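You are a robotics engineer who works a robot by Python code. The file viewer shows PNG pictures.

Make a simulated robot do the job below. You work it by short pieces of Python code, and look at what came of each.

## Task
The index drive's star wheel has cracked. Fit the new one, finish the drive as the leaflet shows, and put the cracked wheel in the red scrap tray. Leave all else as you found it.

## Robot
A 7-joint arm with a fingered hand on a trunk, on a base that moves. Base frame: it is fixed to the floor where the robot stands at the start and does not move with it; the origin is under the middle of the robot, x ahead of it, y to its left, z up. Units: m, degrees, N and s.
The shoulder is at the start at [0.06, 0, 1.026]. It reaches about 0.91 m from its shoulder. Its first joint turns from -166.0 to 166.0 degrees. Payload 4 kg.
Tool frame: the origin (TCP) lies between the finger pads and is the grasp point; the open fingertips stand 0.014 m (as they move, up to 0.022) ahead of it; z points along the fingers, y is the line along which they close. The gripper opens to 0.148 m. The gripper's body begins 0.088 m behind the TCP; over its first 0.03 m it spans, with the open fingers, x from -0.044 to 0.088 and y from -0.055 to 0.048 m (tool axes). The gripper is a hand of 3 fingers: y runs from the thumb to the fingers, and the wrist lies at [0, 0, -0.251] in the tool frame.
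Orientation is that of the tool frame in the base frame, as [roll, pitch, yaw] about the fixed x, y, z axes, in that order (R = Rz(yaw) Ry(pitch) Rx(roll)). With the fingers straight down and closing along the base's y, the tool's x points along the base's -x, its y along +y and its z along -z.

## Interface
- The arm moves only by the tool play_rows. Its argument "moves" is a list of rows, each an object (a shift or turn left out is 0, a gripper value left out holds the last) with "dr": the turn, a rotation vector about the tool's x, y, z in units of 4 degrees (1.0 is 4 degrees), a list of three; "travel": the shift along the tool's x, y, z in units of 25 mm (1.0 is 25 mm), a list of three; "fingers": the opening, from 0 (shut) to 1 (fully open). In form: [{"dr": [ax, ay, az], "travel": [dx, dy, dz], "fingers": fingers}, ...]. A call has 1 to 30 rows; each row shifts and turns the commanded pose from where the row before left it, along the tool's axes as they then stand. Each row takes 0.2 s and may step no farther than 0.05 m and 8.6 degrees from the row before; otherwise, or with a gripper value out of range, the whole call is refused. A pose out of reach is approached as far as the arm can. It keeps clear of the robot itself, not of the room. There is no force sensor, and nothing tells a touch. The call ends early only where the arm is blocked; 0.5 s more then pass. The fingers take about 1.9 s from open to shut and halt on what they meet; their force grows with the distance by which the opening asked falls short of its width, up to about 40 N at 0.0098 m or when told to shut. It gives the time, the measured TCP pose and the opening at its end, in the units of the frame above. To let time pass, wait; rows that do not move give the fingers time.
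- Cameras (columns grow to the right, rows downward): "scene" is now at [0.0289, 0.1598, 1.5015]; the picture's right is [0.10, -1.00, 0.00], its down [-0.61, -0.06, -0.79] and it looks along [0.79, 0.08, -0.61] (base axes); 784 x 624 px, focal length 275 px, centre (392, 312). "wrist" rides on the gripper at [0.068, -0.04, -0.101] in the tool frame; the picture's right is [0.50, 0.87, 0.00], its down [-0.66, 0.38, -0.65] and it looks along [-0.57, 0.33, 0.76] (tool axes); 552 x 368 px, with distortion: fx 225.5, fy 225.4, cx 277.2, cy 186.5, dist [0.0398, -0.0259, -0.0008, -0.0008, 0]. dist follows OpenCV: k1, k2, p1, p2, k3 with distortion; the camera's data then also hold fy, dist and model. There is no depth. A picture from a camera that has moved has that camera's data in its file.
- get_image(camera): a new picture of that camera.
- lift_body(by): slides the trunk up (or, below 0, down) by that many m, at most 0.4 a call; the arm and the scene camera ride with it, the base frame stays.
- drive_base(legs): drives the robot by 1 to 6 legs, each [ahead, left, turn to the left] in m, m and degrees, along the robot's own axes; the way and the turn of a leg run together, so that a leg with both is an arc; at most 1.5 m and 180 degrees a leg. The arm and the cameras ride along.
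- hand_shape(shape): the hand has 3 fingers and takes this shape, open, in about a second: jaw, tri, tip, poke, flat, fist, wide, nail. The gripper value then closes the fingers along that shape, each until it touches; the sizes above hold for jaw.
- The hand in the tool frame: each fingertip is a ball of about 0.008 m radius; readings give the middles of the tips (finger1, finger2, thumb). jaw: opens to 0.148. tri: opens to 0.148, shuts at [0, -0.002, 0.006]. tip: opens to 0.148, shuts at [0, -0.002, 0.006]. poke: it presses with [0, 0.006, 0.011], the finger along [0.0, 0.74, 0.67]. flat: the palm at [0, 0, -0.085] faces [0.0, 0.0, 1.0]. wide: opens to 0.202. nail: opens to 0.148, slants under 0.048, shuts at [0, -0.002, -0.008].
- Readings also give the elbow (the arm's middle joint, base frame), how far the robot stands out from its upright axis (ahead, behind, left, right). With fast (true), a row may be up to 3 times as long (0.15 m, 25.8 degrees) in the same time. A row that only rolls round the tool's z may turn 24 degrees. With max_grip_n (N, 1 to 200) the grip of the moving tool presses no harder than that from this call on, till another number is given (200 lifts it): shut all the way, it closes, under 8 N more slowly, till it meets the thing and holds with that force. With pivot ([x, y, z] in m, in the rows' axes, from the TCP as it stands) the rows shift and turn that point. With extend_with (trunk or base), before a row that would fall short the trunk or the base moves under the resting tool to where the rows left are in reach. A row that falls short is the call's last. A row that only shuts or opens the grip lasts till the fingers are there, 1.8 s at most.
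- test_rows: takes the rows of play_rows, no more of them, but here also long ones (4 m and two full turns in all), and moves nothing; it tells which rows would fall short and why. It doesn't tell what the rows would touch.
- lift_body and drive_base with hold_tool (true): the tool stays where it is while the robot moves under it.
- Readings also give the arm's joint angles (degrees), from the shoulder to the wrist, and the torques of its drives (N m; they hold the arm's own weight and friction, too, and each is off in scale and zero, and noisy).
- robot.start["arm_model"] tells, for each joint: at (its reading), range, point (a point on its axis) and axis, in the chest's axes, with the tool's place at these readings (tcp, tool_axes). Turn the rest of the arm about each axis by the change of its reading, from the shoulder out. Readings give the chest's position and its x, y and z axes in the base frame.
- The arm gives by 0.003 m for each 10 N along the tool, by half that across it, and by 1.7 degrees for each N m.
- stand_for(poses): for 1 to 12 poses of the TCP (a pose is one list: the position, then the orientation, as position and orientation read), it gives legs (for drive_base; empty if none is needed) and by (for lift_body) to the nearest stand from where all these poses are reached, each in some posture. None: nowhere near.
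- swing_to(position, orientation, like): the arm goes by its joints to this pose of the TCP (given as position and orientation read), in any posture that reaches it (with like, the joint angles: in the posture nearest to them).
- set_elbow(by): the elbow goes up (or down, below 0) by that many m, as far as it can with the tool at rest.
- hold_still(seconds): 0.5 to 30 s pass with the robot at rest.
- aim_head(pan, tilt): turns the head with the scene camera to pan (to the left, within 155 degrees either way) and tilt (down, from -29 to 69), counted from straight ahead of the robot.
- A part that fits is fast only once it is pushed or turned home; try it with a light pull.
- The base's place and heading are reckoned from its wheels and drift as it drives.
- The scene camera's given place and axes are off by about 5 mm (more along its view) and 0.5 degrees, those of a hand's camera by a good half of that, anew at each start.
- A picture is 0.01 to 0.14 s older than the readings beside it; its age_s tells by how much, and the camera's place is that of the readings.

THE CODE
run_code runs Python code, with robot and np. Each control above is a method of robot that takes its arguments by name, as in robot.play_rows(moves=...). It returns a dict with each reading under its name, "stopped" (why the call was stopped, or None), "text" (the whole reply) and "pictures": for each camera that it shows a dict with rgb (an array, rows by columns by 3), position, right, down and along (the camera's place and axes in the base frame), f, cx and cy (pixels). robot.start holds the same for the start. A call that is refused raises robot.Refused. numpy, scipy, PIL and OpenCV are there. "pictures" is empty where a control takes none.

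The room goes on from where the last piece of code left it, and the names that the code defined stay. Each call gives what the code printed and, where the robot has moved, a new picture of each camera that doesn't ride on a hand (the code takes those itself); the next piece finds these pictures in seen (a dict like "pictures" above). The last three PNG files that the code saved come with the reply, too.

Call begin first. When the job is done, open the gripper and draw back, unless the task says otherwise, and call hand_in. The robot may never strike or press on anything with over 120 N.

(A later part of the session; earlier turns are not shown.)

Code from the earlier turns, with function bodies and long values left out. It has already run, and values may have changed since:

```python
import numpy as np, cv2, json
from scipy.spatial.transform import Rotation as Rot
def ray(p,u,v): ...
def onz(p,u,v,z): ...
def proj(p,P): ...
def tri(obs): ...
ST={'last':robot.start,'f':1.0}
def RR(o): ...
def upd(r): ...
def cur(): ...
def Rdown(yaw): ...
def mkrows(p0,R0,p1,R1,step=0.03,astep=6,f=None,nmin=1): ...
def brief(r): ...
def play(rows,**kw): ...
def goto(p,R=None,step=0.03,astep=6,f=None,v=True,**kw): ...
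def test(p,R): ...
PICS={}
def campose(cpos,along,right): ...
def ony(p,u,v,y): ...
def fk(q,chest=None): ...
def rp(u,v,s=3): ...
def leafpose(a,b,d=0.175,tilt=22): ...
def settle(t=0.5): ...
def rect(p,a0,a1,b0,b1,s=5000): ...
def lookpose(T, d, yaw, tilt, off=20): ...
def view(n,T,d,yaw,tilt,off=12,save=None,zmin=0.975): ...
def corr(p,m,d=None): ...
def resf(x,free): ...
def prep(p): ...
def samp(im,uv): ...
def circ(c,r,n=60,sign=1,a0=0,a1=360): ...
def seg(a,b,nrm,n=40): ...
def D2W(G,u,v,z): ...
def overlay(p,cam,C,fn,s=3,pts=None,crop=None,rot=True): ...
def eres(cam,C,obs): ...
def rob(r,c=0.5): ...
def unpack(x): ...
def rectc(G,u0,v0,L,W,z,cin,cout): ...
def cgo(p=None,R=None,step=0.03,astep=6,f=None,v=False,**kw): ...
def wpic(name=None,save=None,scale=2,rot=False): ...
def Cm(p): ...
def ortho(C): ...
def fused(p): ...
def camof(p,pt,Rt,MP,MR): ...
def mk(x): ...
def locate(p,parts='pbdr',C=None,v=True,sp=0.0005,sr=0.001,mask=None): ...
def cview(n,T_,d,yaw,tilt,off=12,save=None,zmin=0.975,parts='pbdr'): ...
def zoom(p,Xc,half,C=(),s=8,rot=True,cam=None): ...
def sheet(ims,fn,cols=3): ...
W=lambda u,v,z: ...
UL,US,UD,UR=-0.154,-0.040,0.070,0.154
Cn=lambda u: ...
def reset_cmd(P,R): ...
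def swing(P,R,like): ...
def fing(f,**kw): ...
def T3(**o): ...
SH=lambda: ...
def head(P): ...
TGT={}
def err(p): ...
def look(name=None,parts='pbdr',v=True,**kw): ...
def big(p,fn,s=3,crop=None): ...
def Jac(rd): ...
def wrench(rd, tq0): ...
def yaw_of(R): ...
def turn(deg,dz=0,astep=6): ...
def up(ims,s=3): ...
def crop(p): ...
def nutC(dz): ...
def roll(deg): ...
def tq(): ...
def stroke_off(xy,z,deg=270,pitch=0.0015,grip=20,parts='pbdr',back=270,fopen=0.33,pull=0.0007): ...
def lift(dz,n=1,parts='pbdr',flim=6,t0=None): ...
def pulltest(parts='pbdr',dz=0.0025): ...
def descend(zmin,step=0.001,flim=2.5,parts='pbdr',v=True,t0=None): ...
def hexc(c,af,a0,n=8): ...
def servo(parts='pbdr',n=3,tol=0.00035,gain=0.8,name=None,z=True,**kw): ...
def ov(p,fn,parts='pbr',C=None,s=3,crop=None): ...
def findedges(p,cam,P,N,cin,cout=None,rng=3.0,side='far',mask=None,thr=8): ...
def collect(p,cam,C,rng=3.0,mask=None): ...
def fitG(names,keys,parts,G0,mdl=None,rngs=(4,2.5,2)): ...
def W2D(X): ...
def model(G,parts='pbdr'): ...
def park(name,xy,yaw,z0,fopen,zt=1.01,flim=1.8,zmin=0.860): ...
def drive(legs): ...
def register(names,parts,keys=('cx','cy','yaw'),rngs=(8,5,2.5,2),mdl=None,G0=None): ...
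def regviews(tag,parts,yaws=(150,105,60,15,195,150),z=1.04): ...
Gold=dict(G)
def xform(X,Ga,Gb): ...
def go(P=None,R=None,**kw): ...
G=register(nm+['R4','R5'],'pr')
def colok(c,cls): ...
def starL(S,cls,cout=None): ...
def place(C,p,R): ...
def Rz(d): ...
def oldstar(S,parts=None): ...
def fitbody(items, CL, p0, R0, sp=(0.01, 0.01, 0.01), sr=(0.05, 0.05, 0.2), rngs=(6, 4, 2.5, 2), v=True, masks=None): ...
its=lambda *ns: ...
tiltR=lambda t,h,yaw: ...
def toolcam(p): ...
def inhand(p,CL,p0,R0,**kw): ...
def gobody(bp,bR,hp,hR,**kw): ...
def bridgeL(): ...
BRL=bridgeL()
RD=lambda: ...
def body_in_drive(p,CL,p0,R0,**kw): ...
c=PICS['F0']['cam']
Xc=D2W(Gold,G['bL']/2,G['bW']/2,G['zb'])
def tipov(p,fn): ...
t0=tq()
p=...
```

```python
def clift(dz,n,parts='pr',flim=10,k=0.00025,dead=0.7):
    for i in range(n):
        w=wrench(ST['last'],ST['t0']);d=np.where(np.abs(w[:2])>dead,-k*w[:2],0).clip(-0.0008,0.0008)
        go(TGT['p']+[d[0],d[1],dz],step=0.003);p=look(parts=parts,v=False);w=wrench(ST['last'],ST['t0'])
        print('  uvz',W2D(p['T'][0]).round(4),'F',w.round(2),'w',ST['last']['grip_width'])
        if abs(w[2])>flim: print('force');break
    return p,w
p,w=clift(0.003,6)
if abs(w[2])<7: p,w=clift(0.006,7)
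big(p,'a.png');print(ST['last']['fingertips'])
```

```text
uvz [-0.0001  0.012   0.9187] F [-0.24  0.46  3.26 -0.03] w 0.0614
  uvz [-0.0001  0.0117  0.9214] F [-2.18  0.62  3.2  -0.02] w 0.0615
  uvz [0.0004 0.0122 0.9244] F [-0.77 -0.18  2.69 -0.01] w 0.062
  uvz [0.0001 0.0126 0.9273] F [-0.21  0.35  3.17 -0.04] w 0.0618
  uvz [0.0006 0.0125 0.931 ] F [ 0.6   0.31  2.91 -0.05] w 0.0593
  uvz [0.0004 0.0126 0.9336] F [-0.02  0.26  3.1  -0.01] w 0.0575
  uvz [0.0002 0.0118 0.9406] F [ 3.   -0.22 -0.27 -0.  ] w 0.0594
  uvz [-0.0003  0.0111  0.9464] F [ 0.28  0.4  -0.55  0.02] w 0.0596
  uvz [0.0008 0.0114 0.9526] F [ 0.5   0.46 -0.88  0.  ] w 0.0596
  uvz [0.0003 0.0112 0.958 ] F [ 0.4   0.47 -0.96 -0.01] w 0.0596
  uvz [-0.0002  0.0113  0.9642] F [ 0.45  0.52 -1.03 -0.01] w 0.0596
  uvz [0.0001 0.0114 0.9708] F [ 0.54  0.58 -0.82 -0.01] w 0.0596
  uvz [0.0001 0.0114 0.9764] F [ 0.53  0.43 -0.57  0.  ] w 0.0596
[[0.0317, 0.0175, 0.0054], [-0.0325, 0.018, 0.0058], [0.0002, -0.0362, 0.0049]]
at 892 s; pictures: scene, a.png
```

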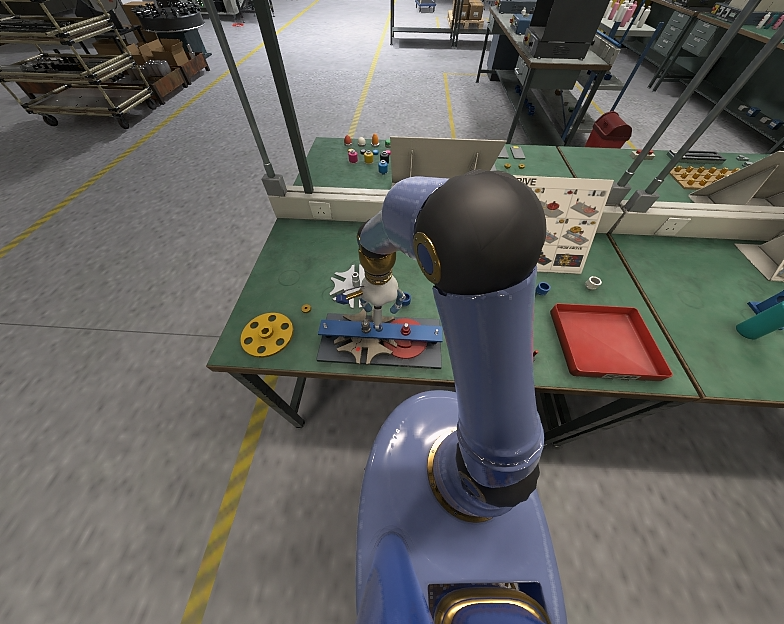

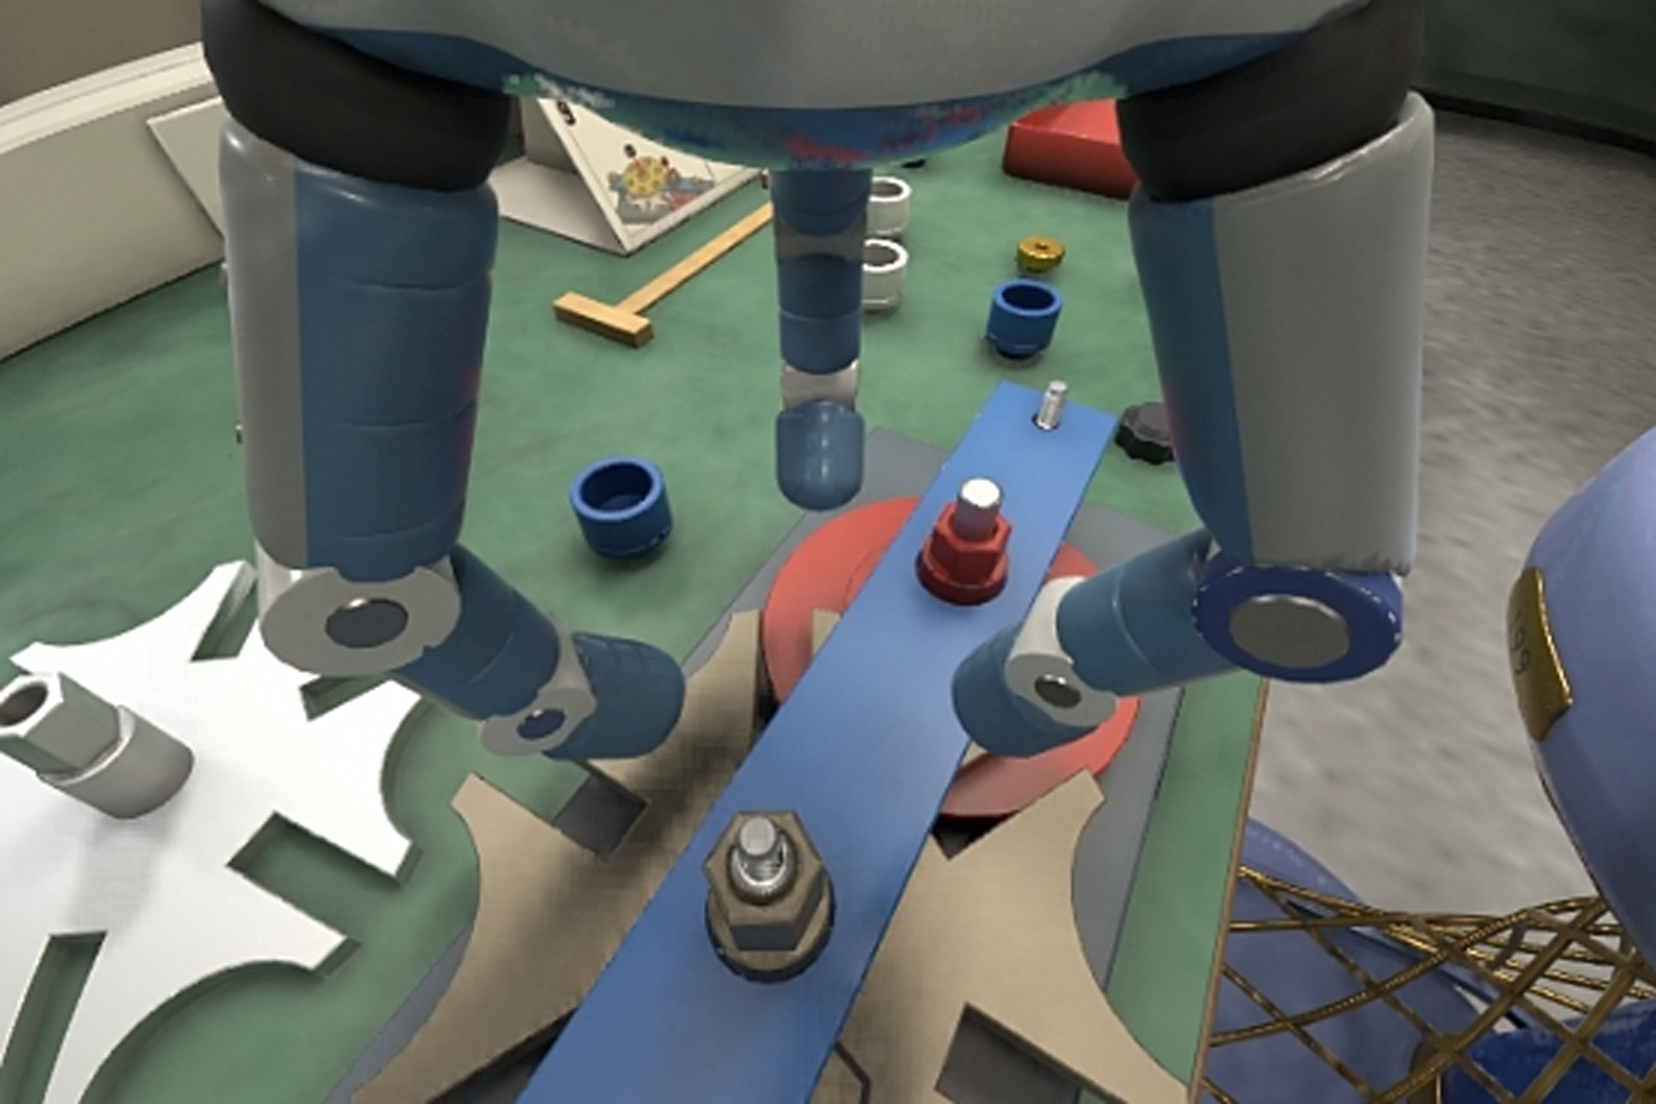

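```python
LOG=[]
_wpic=wpic
def wpic(*a,**k):
    p=_wpic(*a,**k);LOG.append(p)
    if len(LOG)>150: LOG.pop(0)
    return p
def bridgeL():
    L,Wd=G['bL'],G['bW'];c=lambda a,b:np.array([a*L/2,b*Wd/2,0]);ex_,ey_=np.array([1.,0,0]),np.array([0,1.,0])
    C=[(*seg(c(-1,1),c(1,1),ey_,120),'blue',None,'any'),(*seg(c(-1,-1),c(1,-1),-ey_,120),'blue',None,'any'),(*seg(c(-1,-1),c(-1,1),-ex_,20),'blue',None),(*seg(c(1,-1),c(1,1),ex_,20),'blue',None)]
    for u,r_ in((US,G.get('h1',0.0145)),(UD,G.get('h2',0.0155)),(UL,G.get('h3',0.005)),(UR,G.get('h3',0.005))): C.append((*circ([u,0,0],r_,48 if r_>0.01 else 16,-1),'blue',None))
    return C
def bm(g,parts):
    global G
    G_=G;G=g;C=place(bridgeL(),W(g['bu'],g['bv'],g['zb']),RD());G=G_;return C
G.update(h1=0.0145,h2=0.0155,h3=0.005)
G=fitG(['H0','H1','R0','R1','R2','R3','R4','R5','bg0'],['h1','h2','h3','bu','bv'],None,G,bm)
BRL=bridgeL()
r=upd(robot.hand_shape(shape='jaw'))
fing(0.64);p=look('bg4','pr');bP,bR=body_in_drive(p,BRL,W(0,0,G['zb']),RD(),sp=(0.002,0.002,0.002),sr=(0.05,0.02,0.02))
go(W(0,0.0104,0.93),step=0.01);go(W(0,0.0104,0.9142),step=0.004);p=servo('pbr',n=3);ST['t0']=tq()
for f in(0.47,0.43,0.40,0.37):
    fing(f);settle(0.5);p=look(None,'pr');print(f,wrench(ST['last'],ST['t0']),ST['last']['fingertips'])
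    body_in_drive(p,BRL,bP,bR,sp=(0.002,0.002,0.002),sr=(0.05,0.02,0.02))
overlay(p,p['cam'],place(BRL,bP,bR),'a.png',3,np.concatenate([o[2] for o in ST['fobs'][0]]))
```

```text
{'h1': (np.float64(0.0142), np.float64(0.04)), 'h2': (np.float64(0.01401), np.float64(0.04)), 'h3': (np.float64(0.00314), np.float64(0.08)), 'bu': (np.float64(0.0002), np.float64(0.03)), 'bv': (np.float64(9e-05), np.float64(0.01))} n 2155 med 0.18341423990833158
look n 94 err mm [-0.25 -0.06  0.47] deg [ 0.07  0.04 -0.21] w 0.0943 tq [-0.16, -12.17, -0.42, -5.33, -0.03, 0.01, 0.0]
  body uvz [-0.      0.0005  0.9123] rpy [ 0.04 -0.08 -0.02] n 225
look n 112 err mm [-0.24  0.11  0.68] deg [ 0.05  0.09 -0.21] w 0.0943 tq [-0.14, -13.73, -0.43, -4.64, 0.02, 0.03, 0.0]
look n 108 err mm [-0.2   0.16  0.7 ] deg [ 0.05  0.1  -0.21] w 0.0943 tq [-0.08, -13.51, -0.38, -4.65, -0.02, 0.0, 0.03]
look n 110 err mm [-0.2  -1.11 -0.54] deg [0.13 0.13 0.33] w 0.0943 tq [-0.14, -13.59, -0.57, -4.58, 0.01, 0.04, 0.02]
look n 46 err mm [ 0.36 -0.81 -0.48] deg [0.15 0.17 0.33] w 0.0688 tq [-0.27, -13.45, -0.34, -4.46, 0.01, 0.01, -0.01]
0.47 [-0.023   0.2931 -0.6165  0.0353] [[0.0372, 0.0211, 0.0065], [-0.0364, 0.0205, 0.0055], [-0.0002, -0.043, 0.0055]]
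  body uvz [0.001  0.0009 0.9115] rpy [ 0.32 -0.18 -0.09] n 165
look n 44 err mm [ 0.47 -0.63 -0.29] deg [0.15 0.15 0.32] w 0.0652 tq [-0.04, -13.27, -0.37, -4.51, 0.05, -0.02, 0.0]
0.43 [ 0.1778  0.2617 -0.9973  0.0098] [[0.0341, 0.0203, 0.0062], [-0.0339, 0.0201, 0.0059], [-0.0001, -0.0406, 0.0066]]
  body uvz [0.0009 0.0007 0.9117] rpy [ 0.27 -0.11 -0.08] n 162
look n 42 err mm [ 0.93 -0.58 -0.64] deg [0.09 0.19 0.26] w 0.061 tq [-0.22, -14.02, -0.02, -3.89, 0.02, 0.38, -0.05]
0.4 [-1.6005 -0.0924  1.0933  0.0652] [[0.0291, 0.0183, 0.0046], [-0.0286, 0.0175, 0.006], [-0.0001, -0.0406, 0.0066]]
  body uvz [ 0.0003 -0.0007  0.9129] rpy [0.26 0.67 0.26] n 148
look n 45 err mm [ 1.5  -0.93 -0.65] deg [0.19 0.15 0.36] w 0.059 tq [-0.77, -13.12, 0.44, -3.35, 0.19, 0.82, -0.02]
0.37 [-3.3267  0.4367  0.2653  0.0362] [[0.0231, 0.0167, 0.0027], [-0.0231, 0.0159, 0.0052], [-0.0001, -0.0406, 0.0066]]
  body uvz [-0.0002 -0.0008  0.9133] rpy [0.15 0.41 0.24] n 157
at 907 s; pictures: scene, a.png
```

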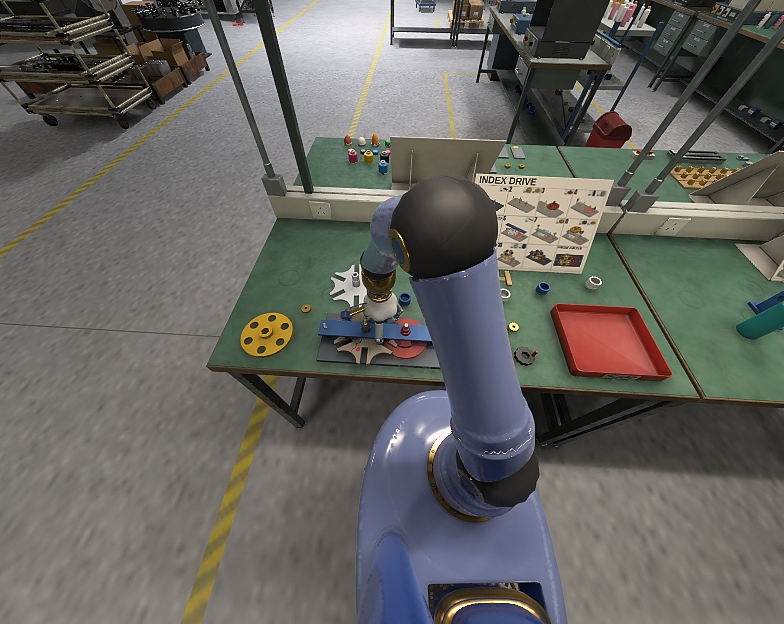

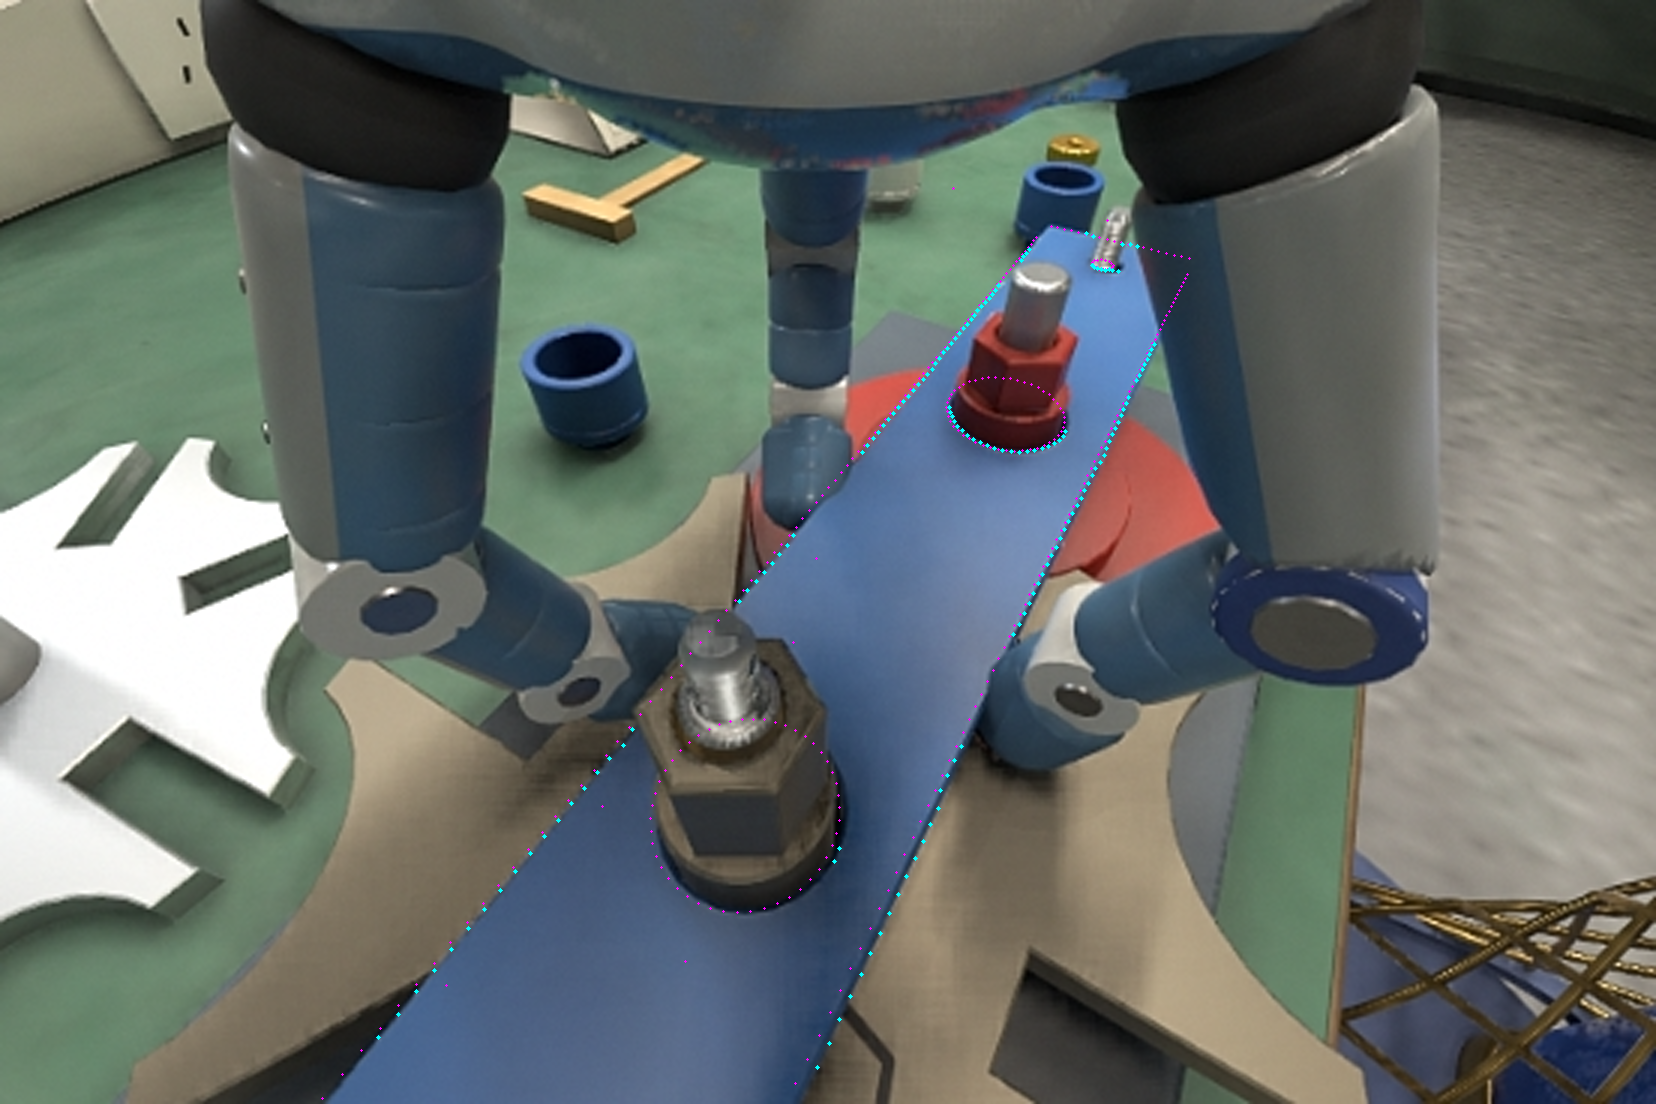

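```python
Pt,Rt=p['T'];hp,hR=Rt.inv().apply(W(0,0,G['zb'])-Pt),Rt.inv()*RD();hR0=Rot.from_matrix([[-1,0,0],[0,1,0],[0,0,-1]])
def bridge_hand(p,v=True):
    global hp,hR
    hp,hR=inhand(p,BRL,hp,hR,sp=(0.002,0.002,0.002),sr=(0.06,0.03,0.03),rngs=(5,3,2),v=False)
    if v: print('   bridge in hand mm',(hp*1e3).round(2),'roll,pitch,yaw',(hR0.inv()*hR).as_euler('xyz',degrees=True).round(2),'n',sum(len(o[1]) for o in ST['fobs'][0]),'tips',np.round(np.array(ST['last']['fingertips'])*1e3,1).tolist())
bridge_hand(p)
go(TGT['p']+[0.0015,0,0]);p=look(None,'pr',v=False);print(wrench(ST['last'],ST['t0']));bridge_hand(p)
for k in range(3):
    p,w=clift(0.003,1);bridge_hand(p)
for k in range(3):
    settle(3);p=look(None,'pr',v=False);print(wrench(ST['last'],ST['t0']));bridge_hand(p)
big(p,'a.png')
```

```text
bridge in hand mm [  0.79 -12.72   0.42] roll,pitch,yaw [ 0.62  0.34 -0.07] n 156 tips [[23.1, 16.7, 2.7], [-23.1, 15.9, 5.2], [-0.1, -40.6, 6.6]]
[-1.3277  0.546   1.1296  0.0169]
   bridge in hand mm [  0.56 -13.05   0.68] roll,pitch,yaw [ 0.91  0.37 -0.1 ] n 156 tips [[23.1, 16.2, 3.1], [-23.1, 15.9, 5.2], [-0.7, -41.6, 6.6]]
  uvz [0.0008 0.0129 0.9158] F [-0.35  0.65  3.15  0.03] w 0.059
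   bridge in hand mm [  0.21 -13.45   1.28] roll,pitch,yaw [ 1.73 -0.18 -0.13] n 158 tips [[23.1, 16.2, 3.1], [-23.1, 15.9, 5.2], [-0.7, -41.6, 6.6]]
  uvz [0.0008 0.0128 0.918 ] F [-0.14  0.29  2.71  0.02] w 0.0589
   bridge in hand mm [ -0.48 -13.12   2.25] roll,pitch,yaw [ 2.14 -0.57 -0.33] n 161 tips [[23.1, 16.2, 3.1], [-22.9, 15.8, 3.0], [-0.7, -41.6, 6.6]]
  uvz [0.0001 0.0131 0.9236] F [0.17 0.37 2.34 0.03] w 0.0587
   bridge in hand mm [ -0.99 -13.06   2.97] roll,pitch,yaw [ 3.25 -0.95 -0.34] n 167 tips [[23.1, 16.6, 3.9], [-22.9, 15.8, 3.0], [-0.7, -41.6, 6.6]]
[-0.041   0.1194  2.7254  0.0125]
   bridge in hand mm [ -1.26 -13.05   3.14] roll,pitch,yaw [ 3.68 -0.99 -0.36] n 170 tips [[23.1, 16.6, 3.9], [-22.9, 15.8, 3.0], [-0.7, -41.6, 6.6]]
[0.0163 0.0926 3.1937 0.0168]
   bridge in hand mm [  0.13 -13.11   2.26] roll,pitch,yaw [ 1.71 -1.03 -0.36] n 165 tips [[23.1, 16.6, 3.9], [-22.9, 15.8, 3.0], [-0.7, -41.6, 6.6]]
[ 0.1455 -0.0006  2.5019  0.0227]
   bridge in hand mm [  0.26 -13.12   2.17] roll,pitch,yaw [ 1.47 -1.04 -0.36] n 164 tips [[23.1, 16.6, 3.9], [-22.9, 15.8, 3.0], [-0.7, -41.6, 6.6]]
at 922 s; pictures: scene, a.png
```

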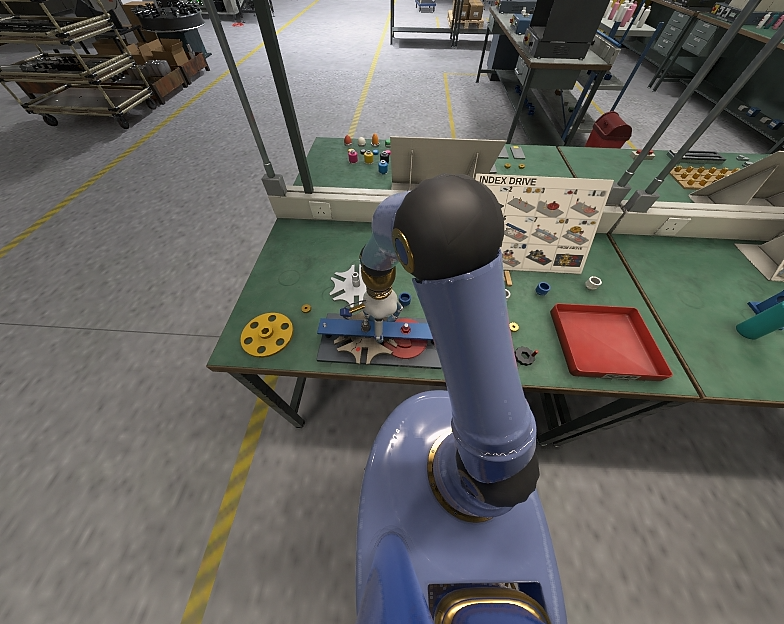

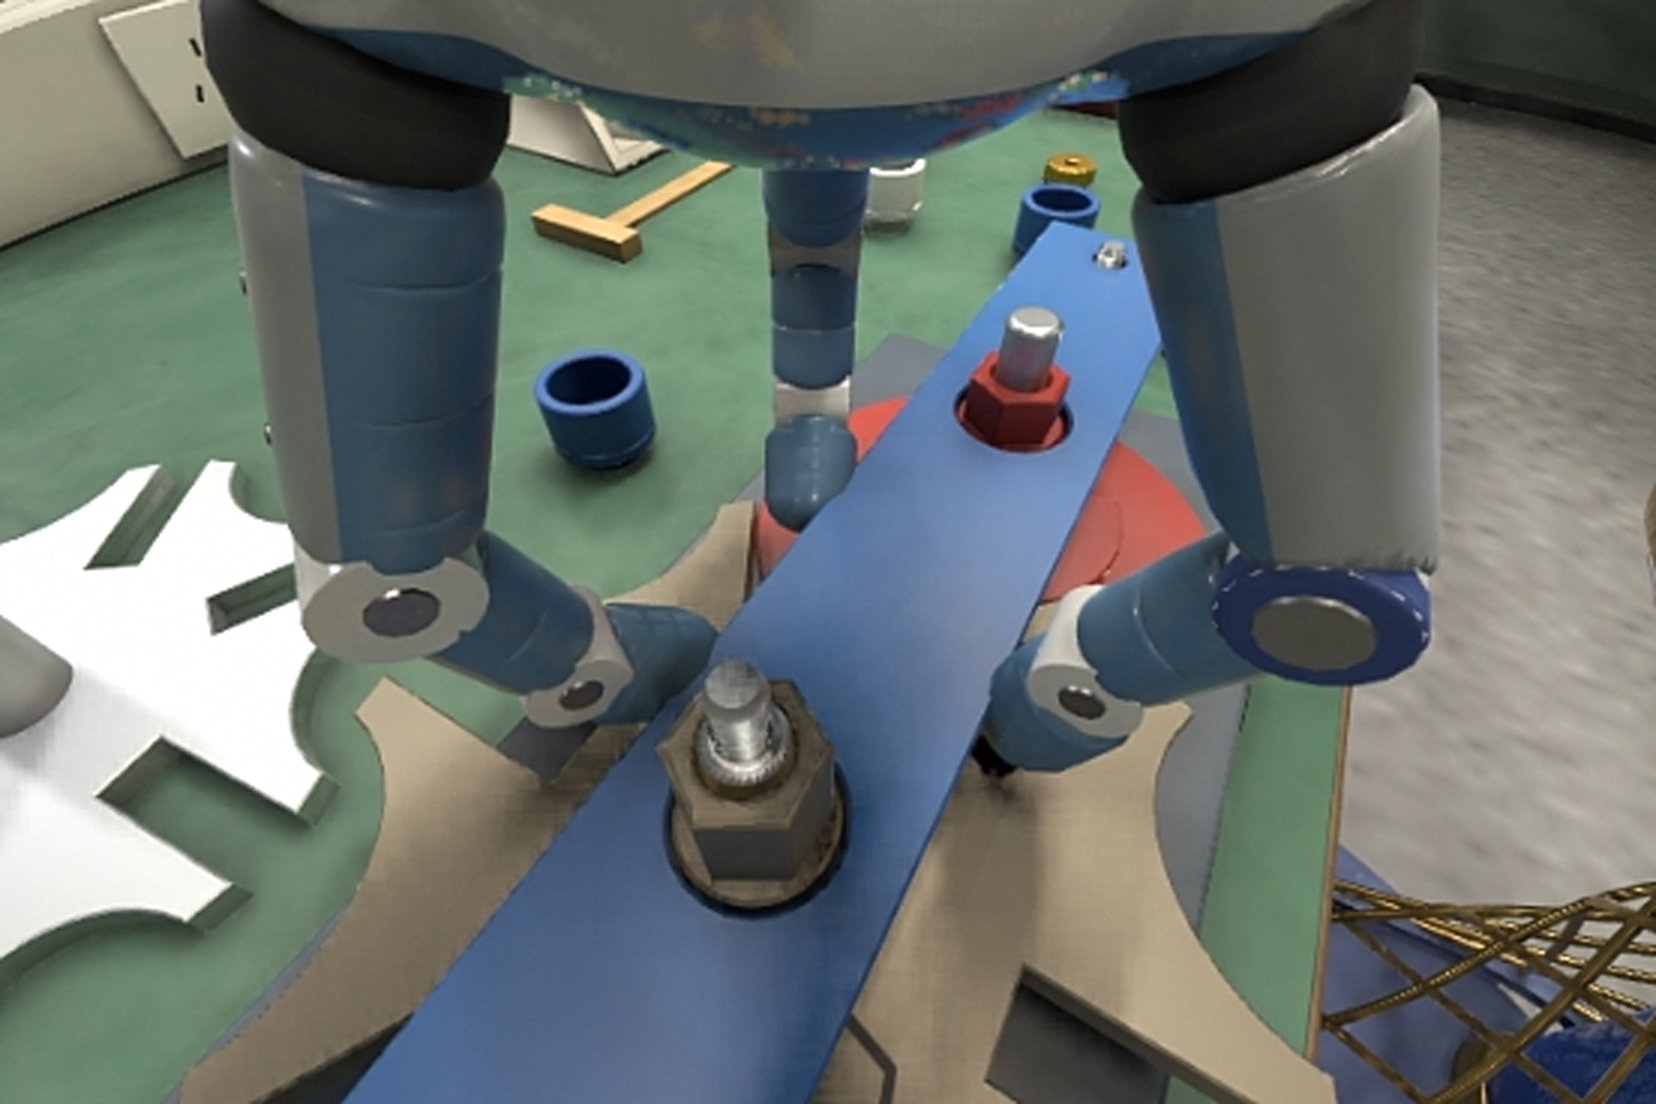

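```python
ok=True
for k in range(9):
    p,w=clift(0.003 if k<6 else 0.005,1);bridge_hand(p)
    if ST['last']['grip_width']<0.0572 or w[2]>7: ok=False;print('abort');break
big(p,'a.png')
```

```text
uvz [-0.0001  0.0133  0.9255] F [-0.05  0.38  2.76  0.03] w 0.0587
   bridge in hand mm [  0.4  -13.19   1.92] roll,pitch,yaw [ 1.16 -0.95 -0.31] n 168 tips [[23.1, 16.6, 3.9], [-22.9, 15.8, 3.0], [-0.7, -41.6, 6.6]]
  uvz [0.0002 0.013  0.9289] F [-0.21  0.53  2.42  0.02] w 0.0587
   bridge in hand mm [  0.54 -13.21   1.92] roll,pitch,yaw [ 1.09 -0.97 -0.4 ] n 170 tips [[23.1, 16.6, 3.9], [-23.5, 14.2, 2.8], [-0.7, -41.6, 6.6]]
  uvz [0.0011 0.013  0.9311] F [0.09 0.28 2.25 0.03] w 0.0587
   bridge in hand mm [  0.6  -13.16   2.18] roll,pitch,yaw [ 0.65 -1.26 -0.3 ] n 167 tips [[23.1, 16.6, 3.9], [-23.1, 16.2, 4.0], [-0.7, -41.6, 6.6]]
  uvz [0.0012 0.0126 0.9337] F [-0.16  0.12  2.66  0.05] w 0.0593
   bridge in hand mm [  0.21 -13.51   2.2 ] roll,pitch,yaw [ 0.9  -1.26 -0.52] n 168 tips [[22.7, 15.0, 4.9], [-24.2, 14.0, 4.1], [-0.3, -42.8, 5.4]]
  uvz [0.0011 0.0128 0.9364] F [-0.19  0.34  2.06  0.07] w 0.0595
   bridge in hand mm [  0.6  -13.61   2.15] roll,pitch,yaw [ 0.96 -1.19 -0.42] n 165 tips [[22.7, 15.0, 4.9], [-24.2, 14.0, 4.1], [-0.3, -42.8, 5.4]]
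  uvz [-0.0002  0.0128  0.9406] F [0.28 0.27 2.37 0.03] w 0.0569
   bridge in hand mm [  0.82 -11.32   1.75] roll,pitch,yaw [ 1.89 -1.61  0.34] n 183 tips [[19.4, 18.8, 1.8], [-18.9, 18.0, 2.0], [-0.3, -41.2, 5.6]]
abort
at 929 s; pictures: scene, a.png
```

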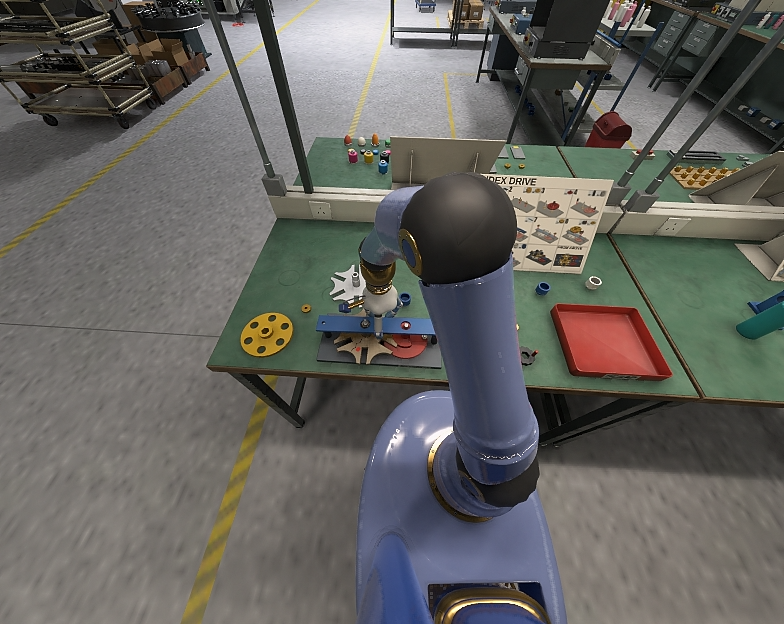

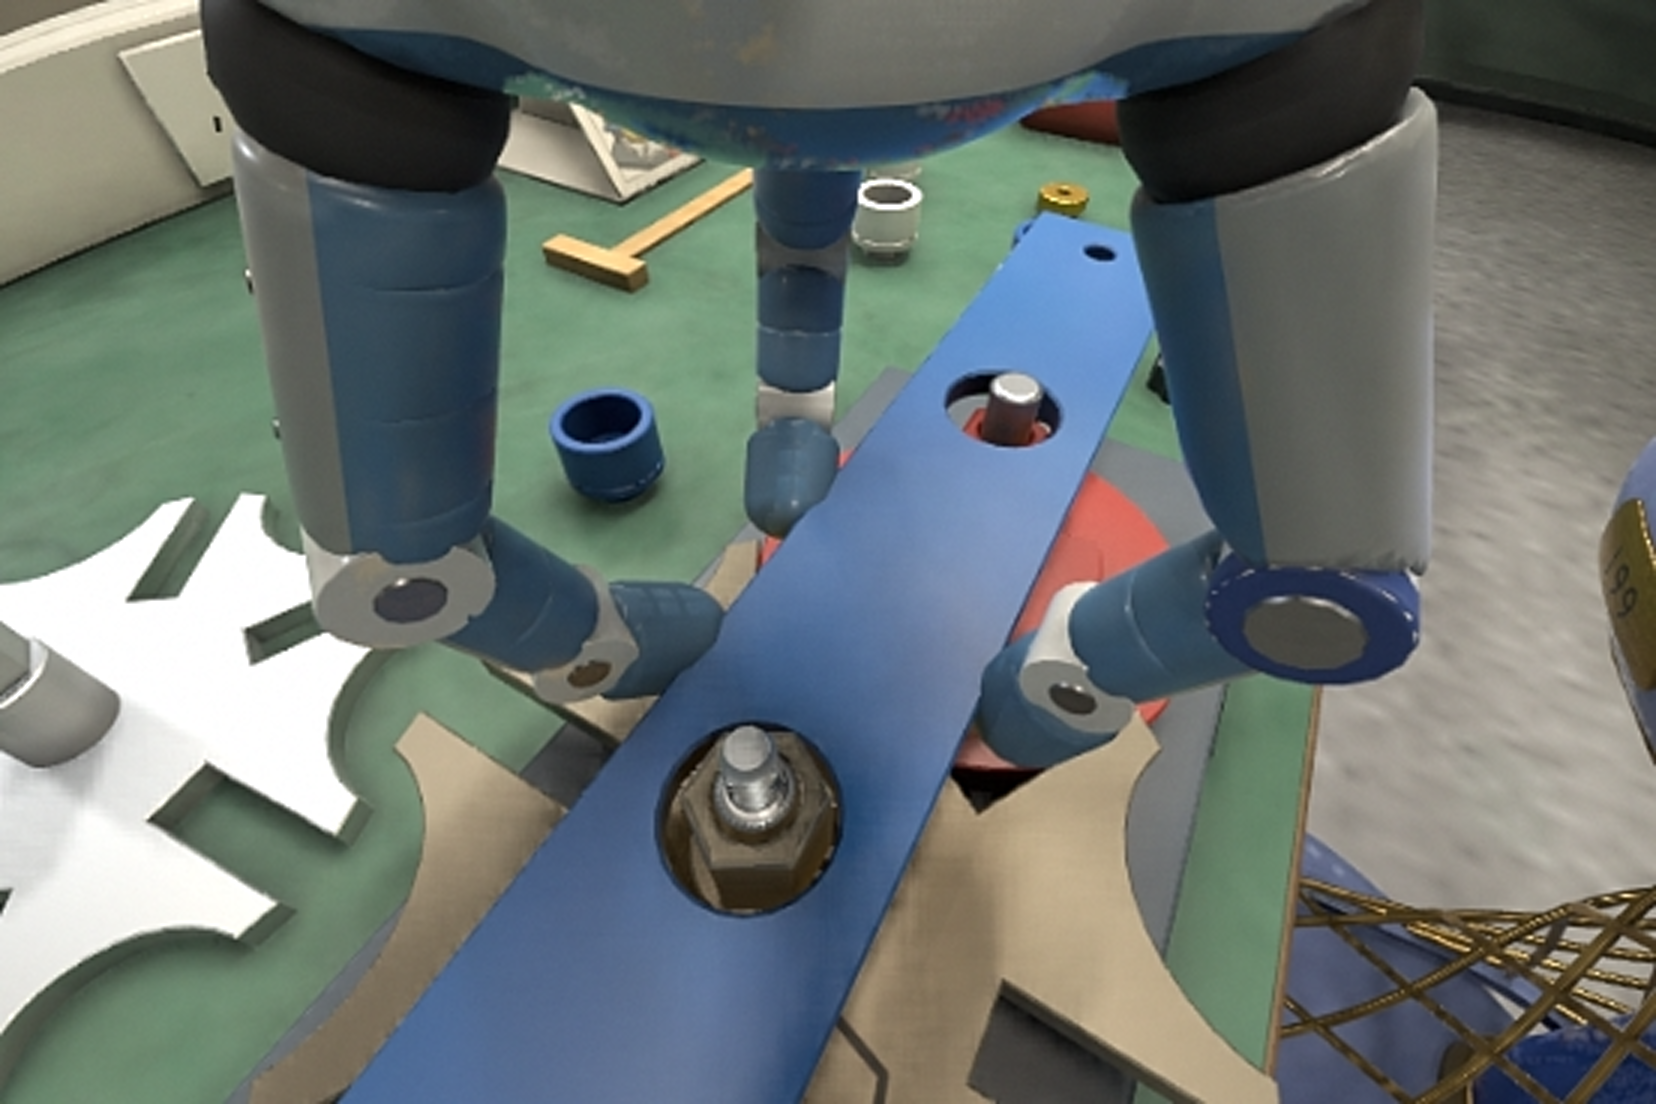

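```python
def bridge_world(p):
    Pt,Rt=p['T'];P=Pt+Rt.apply(hp);R=Rt*hR;d=W2D(P);e=(RD().inv()*R).as_euler('xyz',degrees=True)
    print('   bridge uvz',d.round(4),'rpy',e.round(2));return d,e
d,e=bridge_world(p)
go(TGT['p']-(W(d[0],d[1],0)-W(0,0,0)))
for k in range(4):
    p=look(None,'pr',v=False);print(wrench(ST['last'],ST['t0']),ST['last']['grip_width']);bridge_hand(p);bridge_world(p)
    if k>0: settle(1.0)
big(p,'a.png')
```

```text
bridge uvz [-0.001   0.0015  0.9389] rpy [ 1.75 -1.56  0.71]
[0.267  0.0553 2.6006 0.0154] 0.0569
   bridge in hand mm [  0.79 -11.38   2.11] roll,pitch,yaw [ 0.68 -2.53 -0.26] n 172 tips [[19.6, 17.7, 3.4], [-20.5, 17.6, 3.2], [-0.3, -41.2, 5.6]]
   bridge uvz [0.001  0.0001 0.9383] rpy [ 0.49 -2.52  0.11]
[0.2877 0.3704 2.5235 0.0028] 0.0582
   bridge in hand mm [  0.87 -11.33   2.11] roll,pitch,yaw [ 1.15 -2.37 -0.21] n 173 tips [[21.2, 17.4, 3.0], [-20.5, 17.6, 3.2], [-0.3, -41.2, 5.6]]
   bridge uvz [0.0008 0.0001 0.9382] rpy [ 0.96 -2.36  0.17]
[0.3831 0.0668 2.059  0.0069] 0.0572
   bridge in hand mm [  0.74 -11.01   2.08] roll,pitch,yaw [ 0.83 -2.38 -0.49] n 169 tips [[19.8, 17.7, 3.2], [-20.5, 17.6, 3.2], [-0.3, -41.2, 5.6]]
   bridge uvz [0.001  0.0004 0.9382] rpy [ 0.63 -2.36 -0.12]
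[0.2662 0.2515 2.3983 0.0295] 0.0572
   bridge in hand mm [  0.89 -10.88   2.41] roll,pitch,yaw [ 0.22 -2.55 -0.09] n 177 tips [[20.9, 19.1, 3.5], [-21.6, 19.2, 3.0], [-0.3, -41.2, 5.6]]
   bridge uvz [0.0006 0.0008 0.9386] rpy [ 0.02 -2.51  0.26]
at 935 s; pictures: scene, a.png
```

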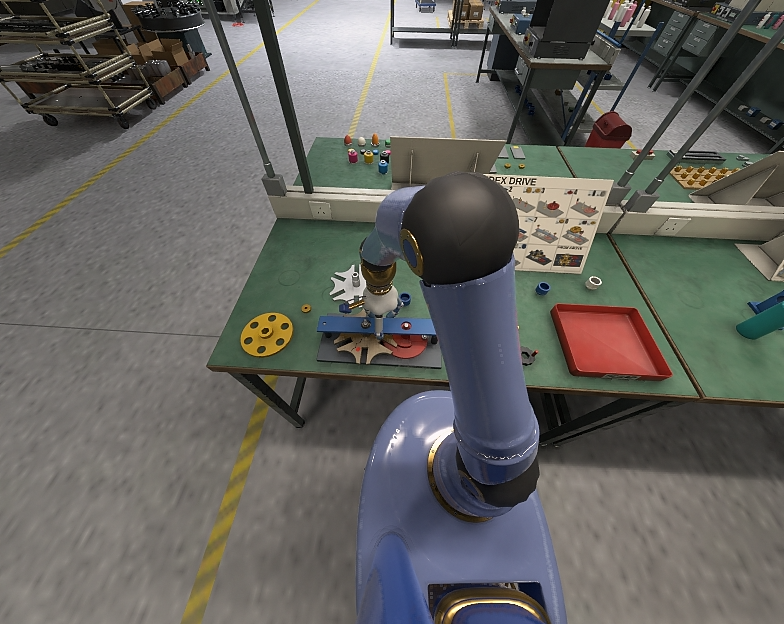

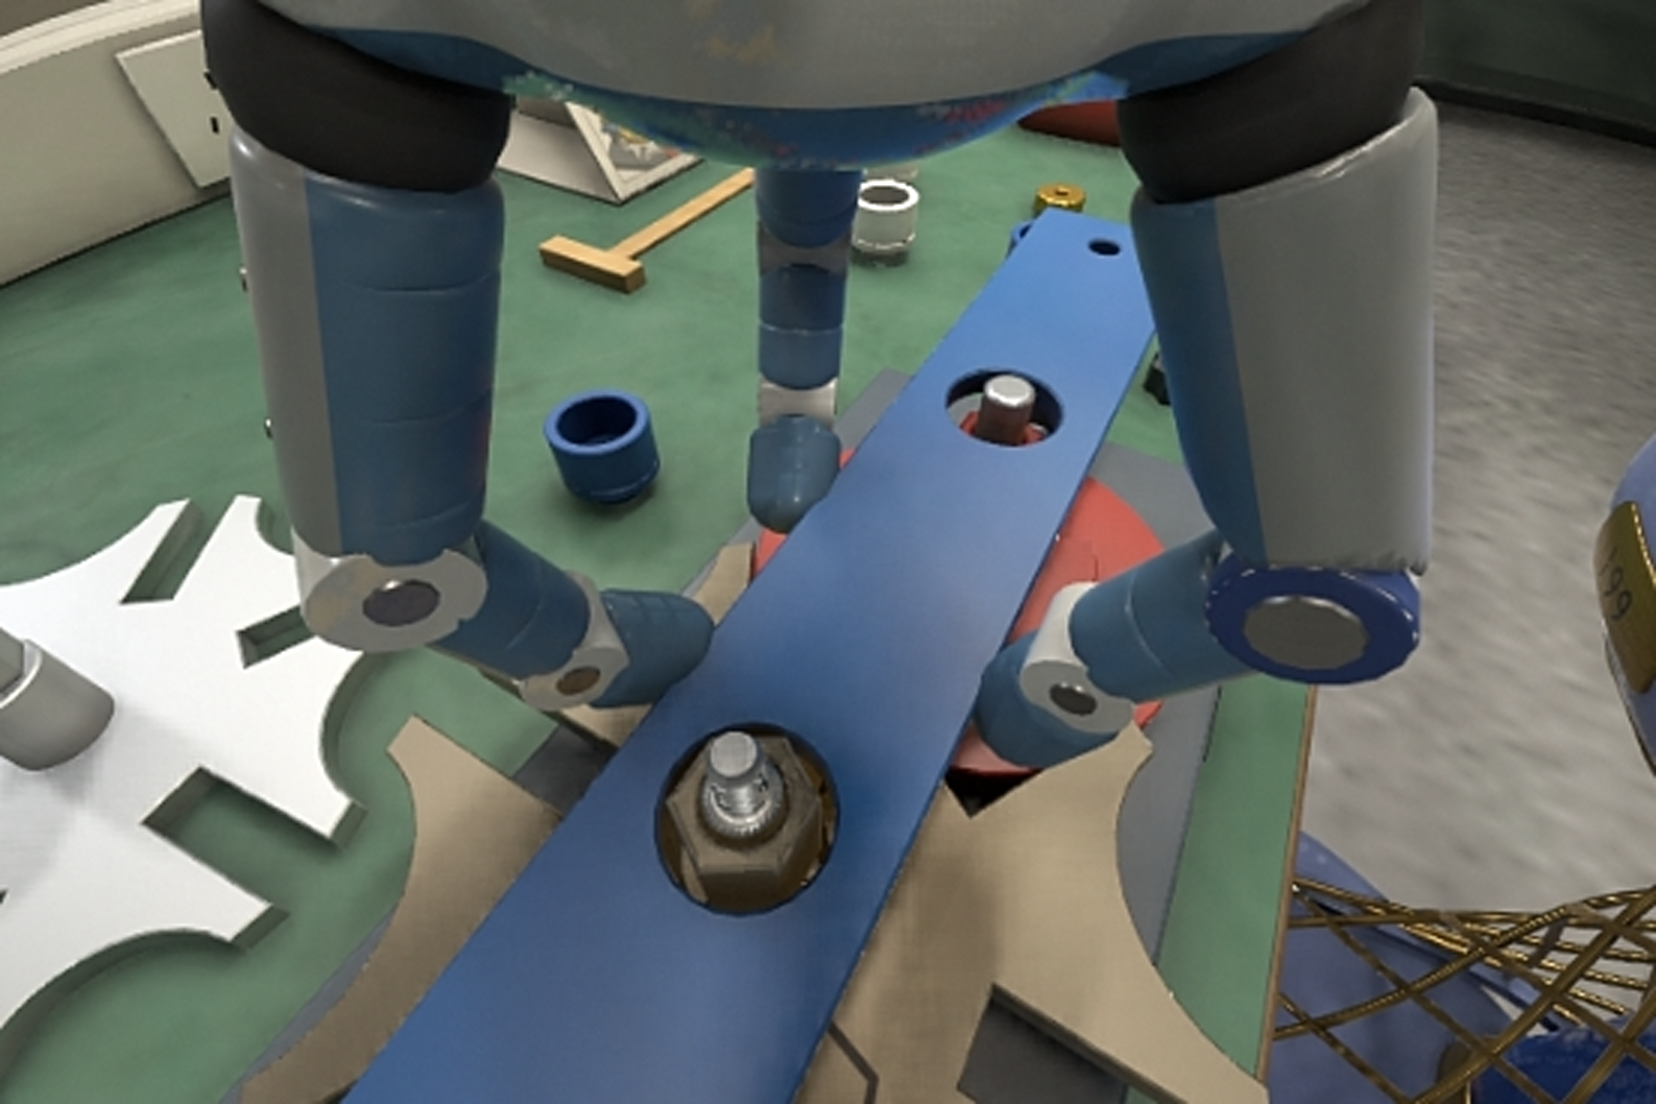

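```python
def bridge_to(p,u,v,z,gain=1.0,**kw):
    # move the hand so that the held bridge comes level at (u,v,z) of the drive
    Pt,Rt=p['T'];P=Pt+Rt.apply(hp);R=Rt*hR
    e=(RD().inv()*R).as_rotvec();e[0]=0
    dR=RD()*Rot.from_rotvec(-e*gain)*RD().inv()
    newP=W(u,v,z)+dR.apply(Pt-P)
    return go(TGT['p']+(newP-Pt),dR*TGT['R'],**kw)
for z in(0.937,0.933,0.929,0.923,0.917):
    bridge_to(p,0,0,z,step=0.004);p=look(None,'pr',v=False);w=wrench(ST['last'],ST['t0']);print(w,ST['last']['grip_width']);bridge_hand(p);d,e=bridge_world(p)
    if w[2]<-1: break
big(p,'a.png')
```

```text
[0.3238 0.5025 1.9384 0.0223] 0.0576
   bridge in hand mm [  0.86 -10.97   2.6 ] roll,pitch,yaw [ 1.23 -2.66 -0.1 ] n 170 tips [[20.4, 18.0, 3.5], [-19.9, 17.4, 2.9], [-0.3, -41.2, 5.6]]
   bridge uvz [ 0.0009 -0.0001  0.9353] rpy [ 1.49 -0.02 -0.08]
[0.236  1.0175 1.1317 0.0212] 0.0576
   bridge in hand mm [  0.7  -10.95   2.38] roll,pitch,yaw [ 0.76 -2.76 -0.1 ] n 173 tips [[20.4, 18.0, 3.5], [-19.9, 17.4, 2.9], [-0.3, -41.2, 5.6]]
   bridge uvz [-0.0009  0.0003  0.9345] rpy [ 1.03 -0.1  -0.16]
[0.2042 0.4686 1.9524 0.016 ] 0.0576
   bridge in hand mm [ -0.03 -10.91   3.08] roll,pitch,yaw [ 1.98 -2.69 -0.1 ] n 175 tips [[20.4, 18.0, 3.5], [-19.9, 17.4, 2.9], [-0.3, -41.2, 5.6]]
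   bridge uvz [ 0.0012 -0.0004  0.9282] rpy [ 2.28 -0.01 -0.08]
[ 0.4412  1.3684  2.0328 -0.0011] 0.0576
   bridge in hand mm [  0.6  -10.99   2.55] roll,pitch,yaw [ 1.03 -2.75 -0.13] n 180 tips [[20.4, 18.0, 3.5], [-19.9, 17.4, 2.9], [-0.3, -41.2, 5.6]]
   bridge uvz [-0.0004  0.0001  0.9235] rpy [ 1.28 -0.04 -0.15]
[-0.8372  0.9926  1.972   0.0588] 0.0576
   bridge in hand mm [  0.37 -11.29   2.15] roll,pitch,yaw [ 1.63 -2.21 -0.1 ] n 166 tips [[20.4, 18.0, 3.5], [-21.2, 17.8, 2.9], [-0.3, -41.2, 5.6]]
   bridge uvz [-0.0005 -0.0003  0.9177] rpy [1.66 0.36 0.13]
at 940 s; pictures: scene, a.png
```

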